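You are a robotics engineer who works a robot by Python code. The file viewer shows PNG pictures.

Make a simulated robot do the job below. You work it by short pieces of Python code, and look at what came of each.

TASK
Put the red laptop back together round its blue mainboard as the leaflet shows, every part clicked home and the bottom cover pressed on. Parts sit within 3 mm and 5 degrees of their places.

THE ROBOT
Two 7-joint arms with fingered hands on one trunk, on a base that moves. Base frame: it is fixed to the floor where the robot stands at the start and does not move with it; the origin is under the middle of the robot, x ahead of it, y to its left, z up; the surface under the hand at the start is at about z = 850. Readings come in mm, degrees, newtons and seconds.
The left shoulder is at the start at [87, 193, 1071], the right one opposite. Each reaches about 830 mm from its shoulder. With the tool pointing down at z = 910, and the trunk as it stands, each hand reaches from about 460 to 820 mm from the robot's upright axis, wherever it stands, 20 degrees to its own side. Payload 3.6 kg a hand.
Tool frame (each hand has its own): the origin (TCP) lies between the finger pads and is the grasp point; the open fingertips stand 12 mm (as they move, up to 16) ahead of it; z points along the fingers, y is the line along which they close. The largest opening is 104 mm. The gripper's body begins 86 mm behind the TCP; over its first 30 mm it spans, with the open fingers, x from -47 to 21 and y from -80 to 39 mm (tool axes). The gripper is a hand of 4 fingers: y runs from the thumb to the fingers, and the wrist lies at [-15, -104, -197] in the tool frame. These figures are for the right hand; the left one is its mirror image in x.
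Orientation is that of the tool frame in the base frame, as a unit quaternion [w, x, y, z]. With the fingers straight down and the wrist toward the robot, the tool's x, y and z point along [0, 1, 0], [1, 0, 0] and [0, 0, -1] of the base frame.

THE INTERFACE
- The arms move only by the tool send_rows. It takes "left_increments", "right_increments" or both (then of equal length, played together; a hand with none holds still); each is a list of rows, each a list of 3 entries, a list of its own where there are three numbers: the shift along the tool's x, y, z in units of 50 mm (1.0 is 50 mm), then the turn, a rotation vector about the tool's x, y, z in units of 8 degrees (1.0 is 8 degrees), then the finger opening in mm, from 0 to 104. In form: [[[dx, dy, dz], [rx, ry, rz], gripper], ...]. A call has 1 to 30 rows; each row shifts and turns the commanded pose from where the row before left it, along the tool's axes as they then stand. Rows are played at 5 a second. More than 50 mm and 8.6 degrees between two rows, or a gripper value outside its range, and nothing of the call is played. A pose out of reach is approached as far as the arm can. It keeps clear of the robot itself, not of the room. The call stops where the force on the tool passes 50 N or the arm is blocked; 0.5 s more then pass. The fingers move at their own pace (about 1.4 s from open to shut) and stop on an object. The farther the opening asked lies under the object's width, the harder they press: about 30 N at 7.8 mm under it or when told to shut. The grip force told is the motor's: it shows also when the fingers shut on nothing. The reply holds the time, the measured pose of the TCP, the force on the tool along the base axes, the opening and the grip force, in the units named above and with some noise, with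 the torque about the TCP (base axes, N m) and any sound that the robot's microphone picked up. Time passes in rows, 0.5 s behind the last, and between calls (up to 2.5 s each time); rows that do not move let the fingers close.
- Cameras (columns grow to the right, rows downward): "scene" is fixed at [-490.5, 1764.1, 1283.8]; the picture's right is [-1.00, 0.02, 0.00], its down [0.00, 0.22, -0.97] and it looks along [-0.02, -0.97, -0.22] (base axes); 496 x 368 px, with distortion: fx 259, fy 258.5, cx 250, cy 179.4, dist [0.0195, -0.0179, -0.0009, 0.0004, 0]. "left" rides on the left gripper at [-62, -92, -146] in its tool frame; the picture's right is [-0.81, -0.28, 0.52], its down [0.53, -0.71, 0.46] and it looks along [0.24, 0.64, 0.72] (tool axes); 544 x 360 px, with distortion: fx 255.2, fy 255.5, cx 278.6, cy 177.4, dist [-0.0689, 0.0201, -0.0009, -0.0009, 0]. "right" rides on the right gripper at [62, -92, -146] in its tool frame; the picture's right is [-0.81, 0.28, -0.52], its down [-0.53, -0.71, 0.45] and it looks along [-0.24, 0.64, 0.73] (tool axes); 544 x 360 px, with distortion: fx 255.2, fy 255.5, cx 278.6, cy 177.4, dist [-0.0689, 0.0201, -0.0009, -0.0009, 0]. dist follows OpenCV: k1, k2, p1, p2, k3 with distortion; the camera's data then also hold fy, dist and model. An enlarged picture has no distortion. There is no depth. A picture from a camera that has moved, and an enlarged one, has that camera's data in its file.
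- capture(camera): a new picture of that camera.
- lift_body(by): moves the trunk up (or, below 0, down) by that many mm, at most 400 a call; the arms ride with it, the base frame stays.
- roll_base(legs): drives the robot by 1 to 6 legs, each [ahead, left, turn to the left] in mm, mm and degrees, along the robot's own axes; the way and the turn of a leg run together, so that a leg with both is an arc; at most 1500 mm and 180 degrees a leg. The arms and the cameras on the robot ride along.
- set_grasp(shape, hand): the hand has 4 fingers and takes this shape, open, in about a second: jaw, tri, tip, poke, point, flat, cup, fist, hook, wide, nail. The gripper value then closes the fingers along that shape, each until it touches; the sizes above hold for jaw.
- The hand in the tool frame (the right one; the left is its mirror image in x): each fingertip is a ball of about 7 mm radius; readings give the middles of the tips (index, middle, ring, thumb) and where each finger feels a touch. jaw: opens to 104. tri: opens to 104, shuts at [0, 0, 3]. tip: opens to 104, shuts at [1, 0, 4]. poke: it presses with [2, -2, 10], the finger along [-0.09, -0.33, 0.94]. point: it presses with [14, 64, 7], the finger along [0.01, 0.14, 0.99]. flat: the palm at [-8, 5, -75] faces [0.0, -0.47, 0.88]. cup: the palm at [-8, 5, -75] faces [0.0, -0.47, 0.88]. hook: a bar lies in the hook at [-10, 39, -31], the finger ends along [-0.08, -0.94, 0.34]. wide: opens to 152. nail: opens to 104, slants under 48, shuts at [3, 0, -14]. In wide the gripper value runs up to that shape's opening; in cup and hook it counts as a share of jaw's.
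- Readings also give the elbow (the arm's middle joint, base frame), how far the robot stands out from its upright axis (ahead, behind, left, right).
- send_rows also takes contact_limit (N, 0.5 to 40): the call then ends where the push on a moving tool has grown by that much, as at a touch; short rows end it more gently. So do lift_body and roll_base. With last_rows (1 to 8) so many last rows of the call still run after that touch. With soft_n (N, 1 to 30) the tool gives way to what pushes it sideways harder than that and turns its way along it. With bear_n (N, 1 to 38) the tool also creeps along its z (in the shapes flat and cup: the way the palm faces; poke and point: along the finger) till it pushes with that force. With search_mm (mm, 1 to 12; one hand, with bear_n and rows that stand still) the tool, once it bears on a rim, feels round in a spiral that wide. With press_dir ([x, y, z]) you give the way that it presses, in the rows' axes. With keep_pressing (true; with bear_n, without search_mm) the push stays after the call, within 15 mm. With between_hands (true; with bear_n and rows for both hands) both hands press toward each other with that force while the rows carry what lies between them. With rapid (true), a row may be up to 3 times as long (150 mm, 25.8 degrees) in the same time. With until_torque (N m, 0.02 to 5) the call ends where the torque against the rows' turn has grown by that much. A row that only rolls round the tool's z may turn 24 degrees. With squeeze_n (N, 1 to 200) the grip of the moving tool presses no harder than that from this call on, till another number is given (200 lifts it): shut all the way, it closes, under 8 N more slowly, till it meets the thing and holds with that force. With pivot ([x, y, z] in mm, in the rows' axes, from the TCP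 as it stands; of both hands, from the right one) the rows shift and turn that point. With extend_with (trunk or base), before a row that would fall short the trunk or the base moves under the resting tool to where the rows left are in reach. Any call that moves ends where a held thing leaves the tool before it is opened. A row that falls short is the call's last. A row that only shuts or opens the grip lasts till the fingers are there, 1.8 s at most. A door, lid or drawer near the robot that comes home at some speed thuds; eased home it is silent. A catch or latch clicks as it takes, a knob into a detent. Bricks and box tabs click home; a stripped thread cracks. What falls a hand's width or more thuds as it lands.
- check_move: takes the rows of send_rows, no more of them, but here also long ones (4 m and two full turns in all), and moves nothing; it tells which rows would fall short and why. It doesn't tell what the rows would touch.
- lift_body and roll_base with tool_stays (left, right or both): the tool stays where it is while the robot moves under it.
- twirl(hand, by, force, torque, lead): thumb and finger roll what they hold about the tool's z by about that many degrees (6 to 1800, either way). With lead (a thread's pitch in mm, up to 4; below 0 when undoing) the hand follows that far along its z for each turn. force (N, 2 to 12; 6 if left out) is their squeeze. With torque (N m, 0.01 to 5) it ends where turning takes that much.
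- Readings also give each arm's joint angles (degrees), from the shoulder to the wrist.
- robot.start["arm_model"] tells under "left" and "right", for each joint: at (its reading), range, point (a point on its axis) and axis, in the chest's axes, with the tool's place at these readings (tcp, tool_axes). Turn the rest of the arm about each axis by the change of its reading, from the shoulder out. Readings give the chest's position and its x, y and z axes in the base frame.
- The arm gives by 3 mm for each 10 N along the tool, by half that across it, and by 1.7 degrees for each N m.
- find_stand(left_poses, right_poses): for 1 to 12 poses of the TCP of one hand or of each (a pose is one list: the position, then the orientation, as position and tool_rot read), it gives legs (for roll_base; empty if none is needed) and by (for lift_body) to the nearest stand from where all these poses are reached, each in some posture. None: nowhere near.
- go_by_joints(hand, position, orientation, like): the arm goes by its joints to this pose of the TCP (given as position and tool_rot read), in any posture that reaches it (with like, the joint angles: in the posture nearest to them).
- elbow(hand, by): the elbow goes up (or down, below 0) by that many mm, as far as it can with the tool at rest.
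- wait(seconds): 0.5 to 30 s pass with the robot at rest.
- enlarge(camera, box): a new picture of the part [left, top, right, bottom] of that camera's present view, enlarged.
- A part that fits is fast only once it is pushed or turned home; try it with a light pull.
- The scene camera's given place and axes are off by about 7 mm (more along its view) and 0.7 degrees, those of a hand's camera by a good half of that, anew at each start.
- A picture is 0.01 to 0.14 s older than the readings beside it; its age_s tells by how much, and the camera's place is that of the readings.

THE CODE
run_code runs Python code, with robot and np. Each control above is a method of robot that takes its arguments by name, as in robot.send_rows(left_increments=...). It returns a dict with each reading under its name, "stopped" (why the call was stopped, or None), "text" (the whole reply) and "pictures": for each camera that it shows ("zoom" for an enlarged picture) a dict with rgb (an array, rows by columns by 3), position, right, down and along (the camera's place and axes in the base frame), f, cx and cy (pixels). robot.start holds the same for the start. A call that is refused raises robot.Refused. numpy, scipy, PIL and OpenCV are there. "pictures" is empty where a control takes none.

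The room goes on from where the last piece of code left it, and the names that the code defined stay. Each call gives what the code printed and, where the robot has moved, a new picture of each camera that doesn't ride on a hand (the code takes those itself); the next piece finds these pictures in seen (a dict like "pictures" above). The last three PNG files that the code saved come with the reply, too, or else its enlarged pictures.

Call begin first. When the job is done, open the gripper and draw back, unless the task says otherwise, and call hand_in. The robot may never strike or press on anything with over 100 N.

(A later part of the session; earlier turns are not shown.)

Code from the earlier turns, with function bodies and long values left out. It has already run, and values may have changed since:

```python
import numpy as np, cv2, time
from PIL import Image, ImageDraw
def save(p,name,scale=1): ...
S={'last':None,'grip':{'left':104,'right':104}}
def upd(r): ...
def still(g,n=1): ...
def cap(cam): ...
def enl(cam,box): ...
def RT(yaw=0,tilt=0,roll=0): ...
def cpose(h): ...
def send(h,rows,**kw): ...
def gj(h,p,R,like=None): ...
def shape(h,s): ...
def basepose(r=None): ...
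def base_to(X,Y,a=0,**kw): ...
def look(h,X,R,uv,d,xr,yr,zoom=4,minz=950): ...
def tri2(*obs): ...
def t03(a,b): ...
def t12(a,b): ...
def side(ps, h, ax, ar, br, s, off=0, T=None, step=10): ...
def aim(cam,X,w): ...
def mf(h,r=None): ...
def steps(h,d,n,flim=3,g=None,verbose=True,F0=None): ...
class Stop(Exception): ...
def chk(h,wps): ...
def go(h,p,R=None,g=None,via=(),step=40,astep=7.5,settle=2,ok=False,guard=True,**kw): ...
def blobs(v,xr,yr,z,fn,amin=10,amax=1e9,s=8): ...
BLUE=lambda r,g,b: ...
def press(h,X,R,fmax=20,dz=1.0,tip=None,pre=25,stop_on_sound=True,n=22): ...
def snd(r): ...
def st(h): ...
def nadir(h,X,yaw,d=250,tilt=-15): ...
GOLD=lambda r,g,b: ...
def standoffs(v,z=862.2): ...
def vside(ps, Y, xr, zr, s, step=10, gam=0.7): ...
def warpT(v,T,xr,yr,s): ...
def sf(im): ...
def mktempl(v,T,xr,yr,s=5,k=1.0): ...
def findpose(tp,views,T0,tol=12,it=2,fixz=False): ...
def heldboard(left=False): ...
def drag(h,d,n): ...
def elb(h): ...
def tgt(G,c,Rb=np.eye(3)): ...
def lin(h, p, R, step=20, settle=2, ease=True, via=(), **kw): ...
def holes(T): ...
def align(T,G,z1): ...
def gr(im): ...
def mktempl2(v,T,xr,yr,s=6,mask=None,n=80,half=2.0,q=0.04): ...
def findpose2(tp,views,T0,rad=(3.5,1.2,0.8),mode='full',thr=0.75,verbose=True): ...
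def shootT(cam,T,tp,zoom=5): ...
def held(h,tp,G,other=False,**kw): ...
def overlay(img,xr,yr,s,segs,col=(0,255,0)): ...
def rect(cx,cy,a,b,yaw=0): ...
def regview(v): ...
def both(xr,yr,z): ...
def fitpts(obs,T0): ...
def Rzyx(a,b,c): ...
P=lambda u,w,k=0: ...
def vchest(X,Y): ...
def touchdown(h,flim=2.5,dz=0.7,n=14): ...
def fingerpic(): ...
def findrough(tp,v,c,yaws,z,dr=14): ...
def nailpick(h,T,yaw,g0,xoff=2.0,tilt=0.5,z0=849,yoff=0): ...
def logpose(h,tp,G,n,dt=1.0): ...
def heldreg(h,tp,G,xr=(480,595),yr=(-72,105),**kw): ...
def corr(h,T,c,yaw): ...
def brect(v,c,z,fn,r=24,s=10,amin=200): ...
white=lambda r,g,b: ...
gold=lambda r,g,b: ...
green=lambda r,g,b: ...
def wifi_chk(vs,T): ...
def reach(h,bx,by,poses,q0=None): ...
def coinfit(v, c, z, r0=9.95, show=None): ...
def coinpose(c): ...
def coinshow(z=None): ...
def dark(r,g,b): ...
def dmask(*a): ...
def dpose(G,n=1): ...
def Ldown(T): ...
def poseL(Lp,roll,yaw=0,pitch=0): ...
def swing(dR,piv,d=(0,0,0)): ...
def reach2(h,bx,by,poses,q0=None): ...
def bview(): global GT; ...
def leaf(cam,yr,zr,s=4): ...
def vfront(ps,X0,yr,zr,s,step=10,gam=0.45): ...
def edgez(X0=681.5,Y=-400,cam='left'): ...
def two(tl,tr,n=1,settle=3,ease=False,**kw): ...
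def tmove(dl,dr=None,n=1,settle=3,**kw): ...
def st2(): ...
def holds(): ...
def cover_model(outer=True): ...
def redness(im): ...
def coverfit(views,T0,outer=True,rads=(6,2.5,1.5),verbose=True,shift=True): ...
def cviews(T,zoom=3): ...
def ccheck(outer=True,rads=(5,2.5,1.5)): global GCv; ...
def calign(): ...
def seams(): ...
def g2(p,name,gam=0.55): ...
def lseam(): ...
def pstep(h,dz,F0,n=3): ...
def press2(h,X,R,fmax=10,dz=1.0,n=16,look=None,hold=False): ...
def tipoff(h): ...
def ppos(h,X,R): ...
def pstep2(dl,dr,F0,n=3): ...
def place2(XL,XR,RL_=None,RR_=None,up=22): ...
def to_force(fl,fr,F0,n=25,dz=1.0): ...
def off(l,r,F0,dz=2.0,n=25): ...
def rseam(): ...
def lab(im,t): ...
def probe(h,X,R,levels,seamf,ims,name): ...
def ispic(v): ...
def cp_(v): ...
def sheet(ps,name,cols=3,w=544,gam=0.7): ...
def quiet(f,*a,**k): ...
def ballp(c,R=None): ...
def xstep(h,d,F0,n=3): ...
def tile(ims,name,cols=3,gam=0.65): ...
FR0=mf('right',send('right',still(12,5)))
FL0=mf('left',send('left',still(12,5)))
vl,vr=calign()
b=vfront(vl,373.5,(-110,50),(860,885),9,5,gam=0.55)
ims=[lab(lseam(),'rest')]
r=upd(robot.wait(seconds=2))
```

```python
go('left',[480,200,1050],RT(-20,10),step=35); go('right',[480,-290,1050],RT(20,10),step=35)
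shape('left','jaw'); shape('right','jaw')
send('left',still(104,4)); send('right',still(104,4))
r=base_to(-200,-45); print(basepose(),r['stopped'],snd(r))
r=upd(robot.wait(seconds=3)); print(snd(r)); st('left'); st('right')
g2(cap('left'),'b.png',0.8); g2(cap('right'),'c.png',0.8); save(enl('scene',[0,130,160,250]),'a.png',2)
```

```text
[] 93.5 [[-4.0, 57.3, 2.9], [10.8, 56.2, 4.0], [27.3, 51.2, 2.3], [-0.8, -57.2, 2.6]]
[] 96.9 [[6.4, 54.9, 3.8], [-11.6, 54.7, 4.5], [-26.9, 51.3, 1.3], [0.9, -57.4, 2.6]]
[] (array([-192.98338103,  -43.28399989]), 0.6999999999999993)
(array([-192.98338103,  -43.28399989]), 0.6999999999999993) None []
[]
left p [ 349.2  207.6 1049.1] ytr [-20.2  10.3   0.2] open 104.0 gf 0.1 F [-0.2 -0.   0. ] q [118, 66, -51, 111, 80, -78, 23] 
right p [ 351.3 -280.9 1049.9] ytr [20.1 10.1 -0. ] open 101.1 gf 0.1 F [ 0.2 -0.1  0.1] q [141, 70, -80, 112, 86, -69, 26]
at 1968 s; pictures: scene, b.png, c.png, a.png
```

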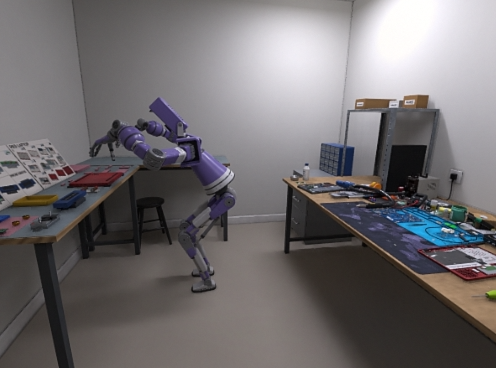

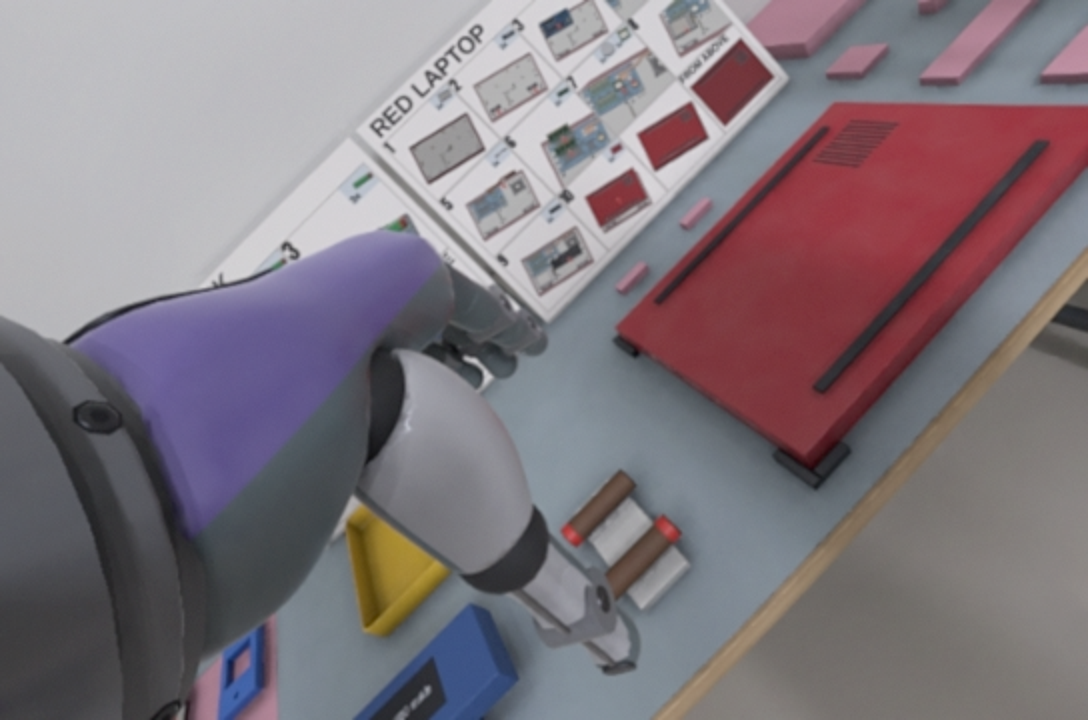

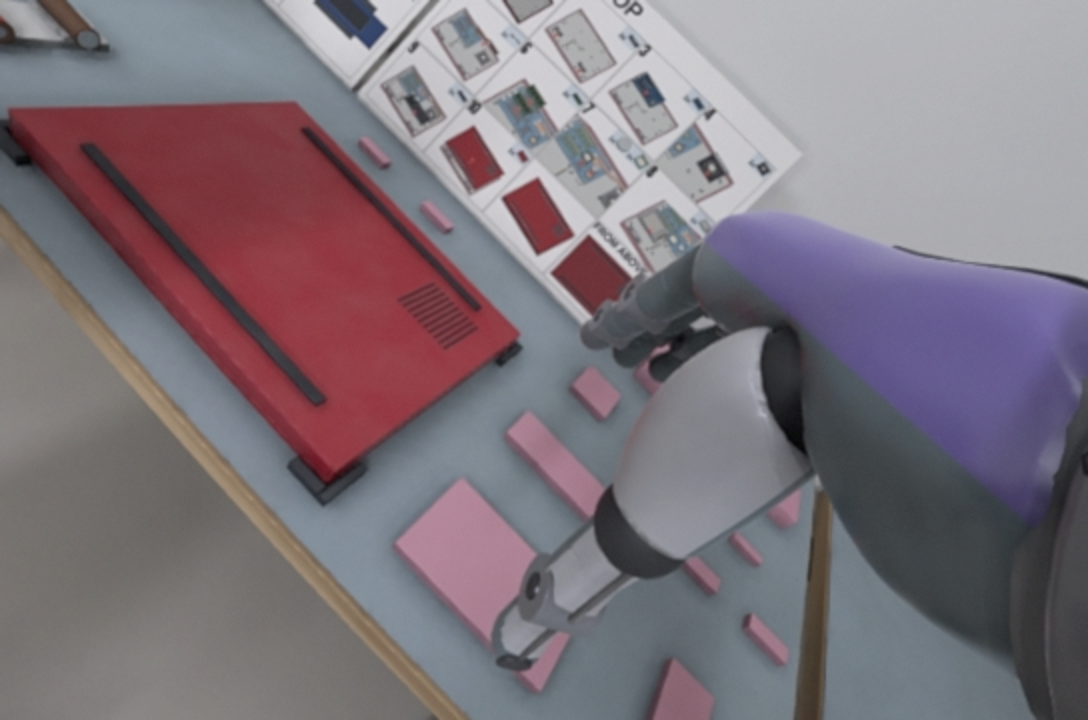

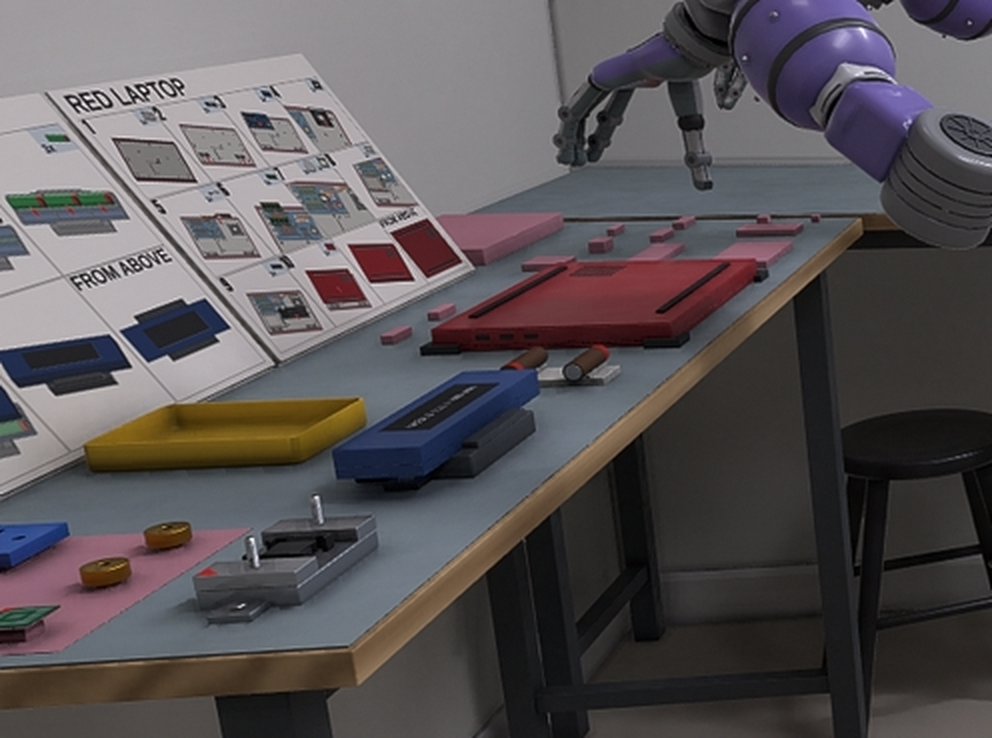

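Request:
hand_in()

```text
Handed in.
```

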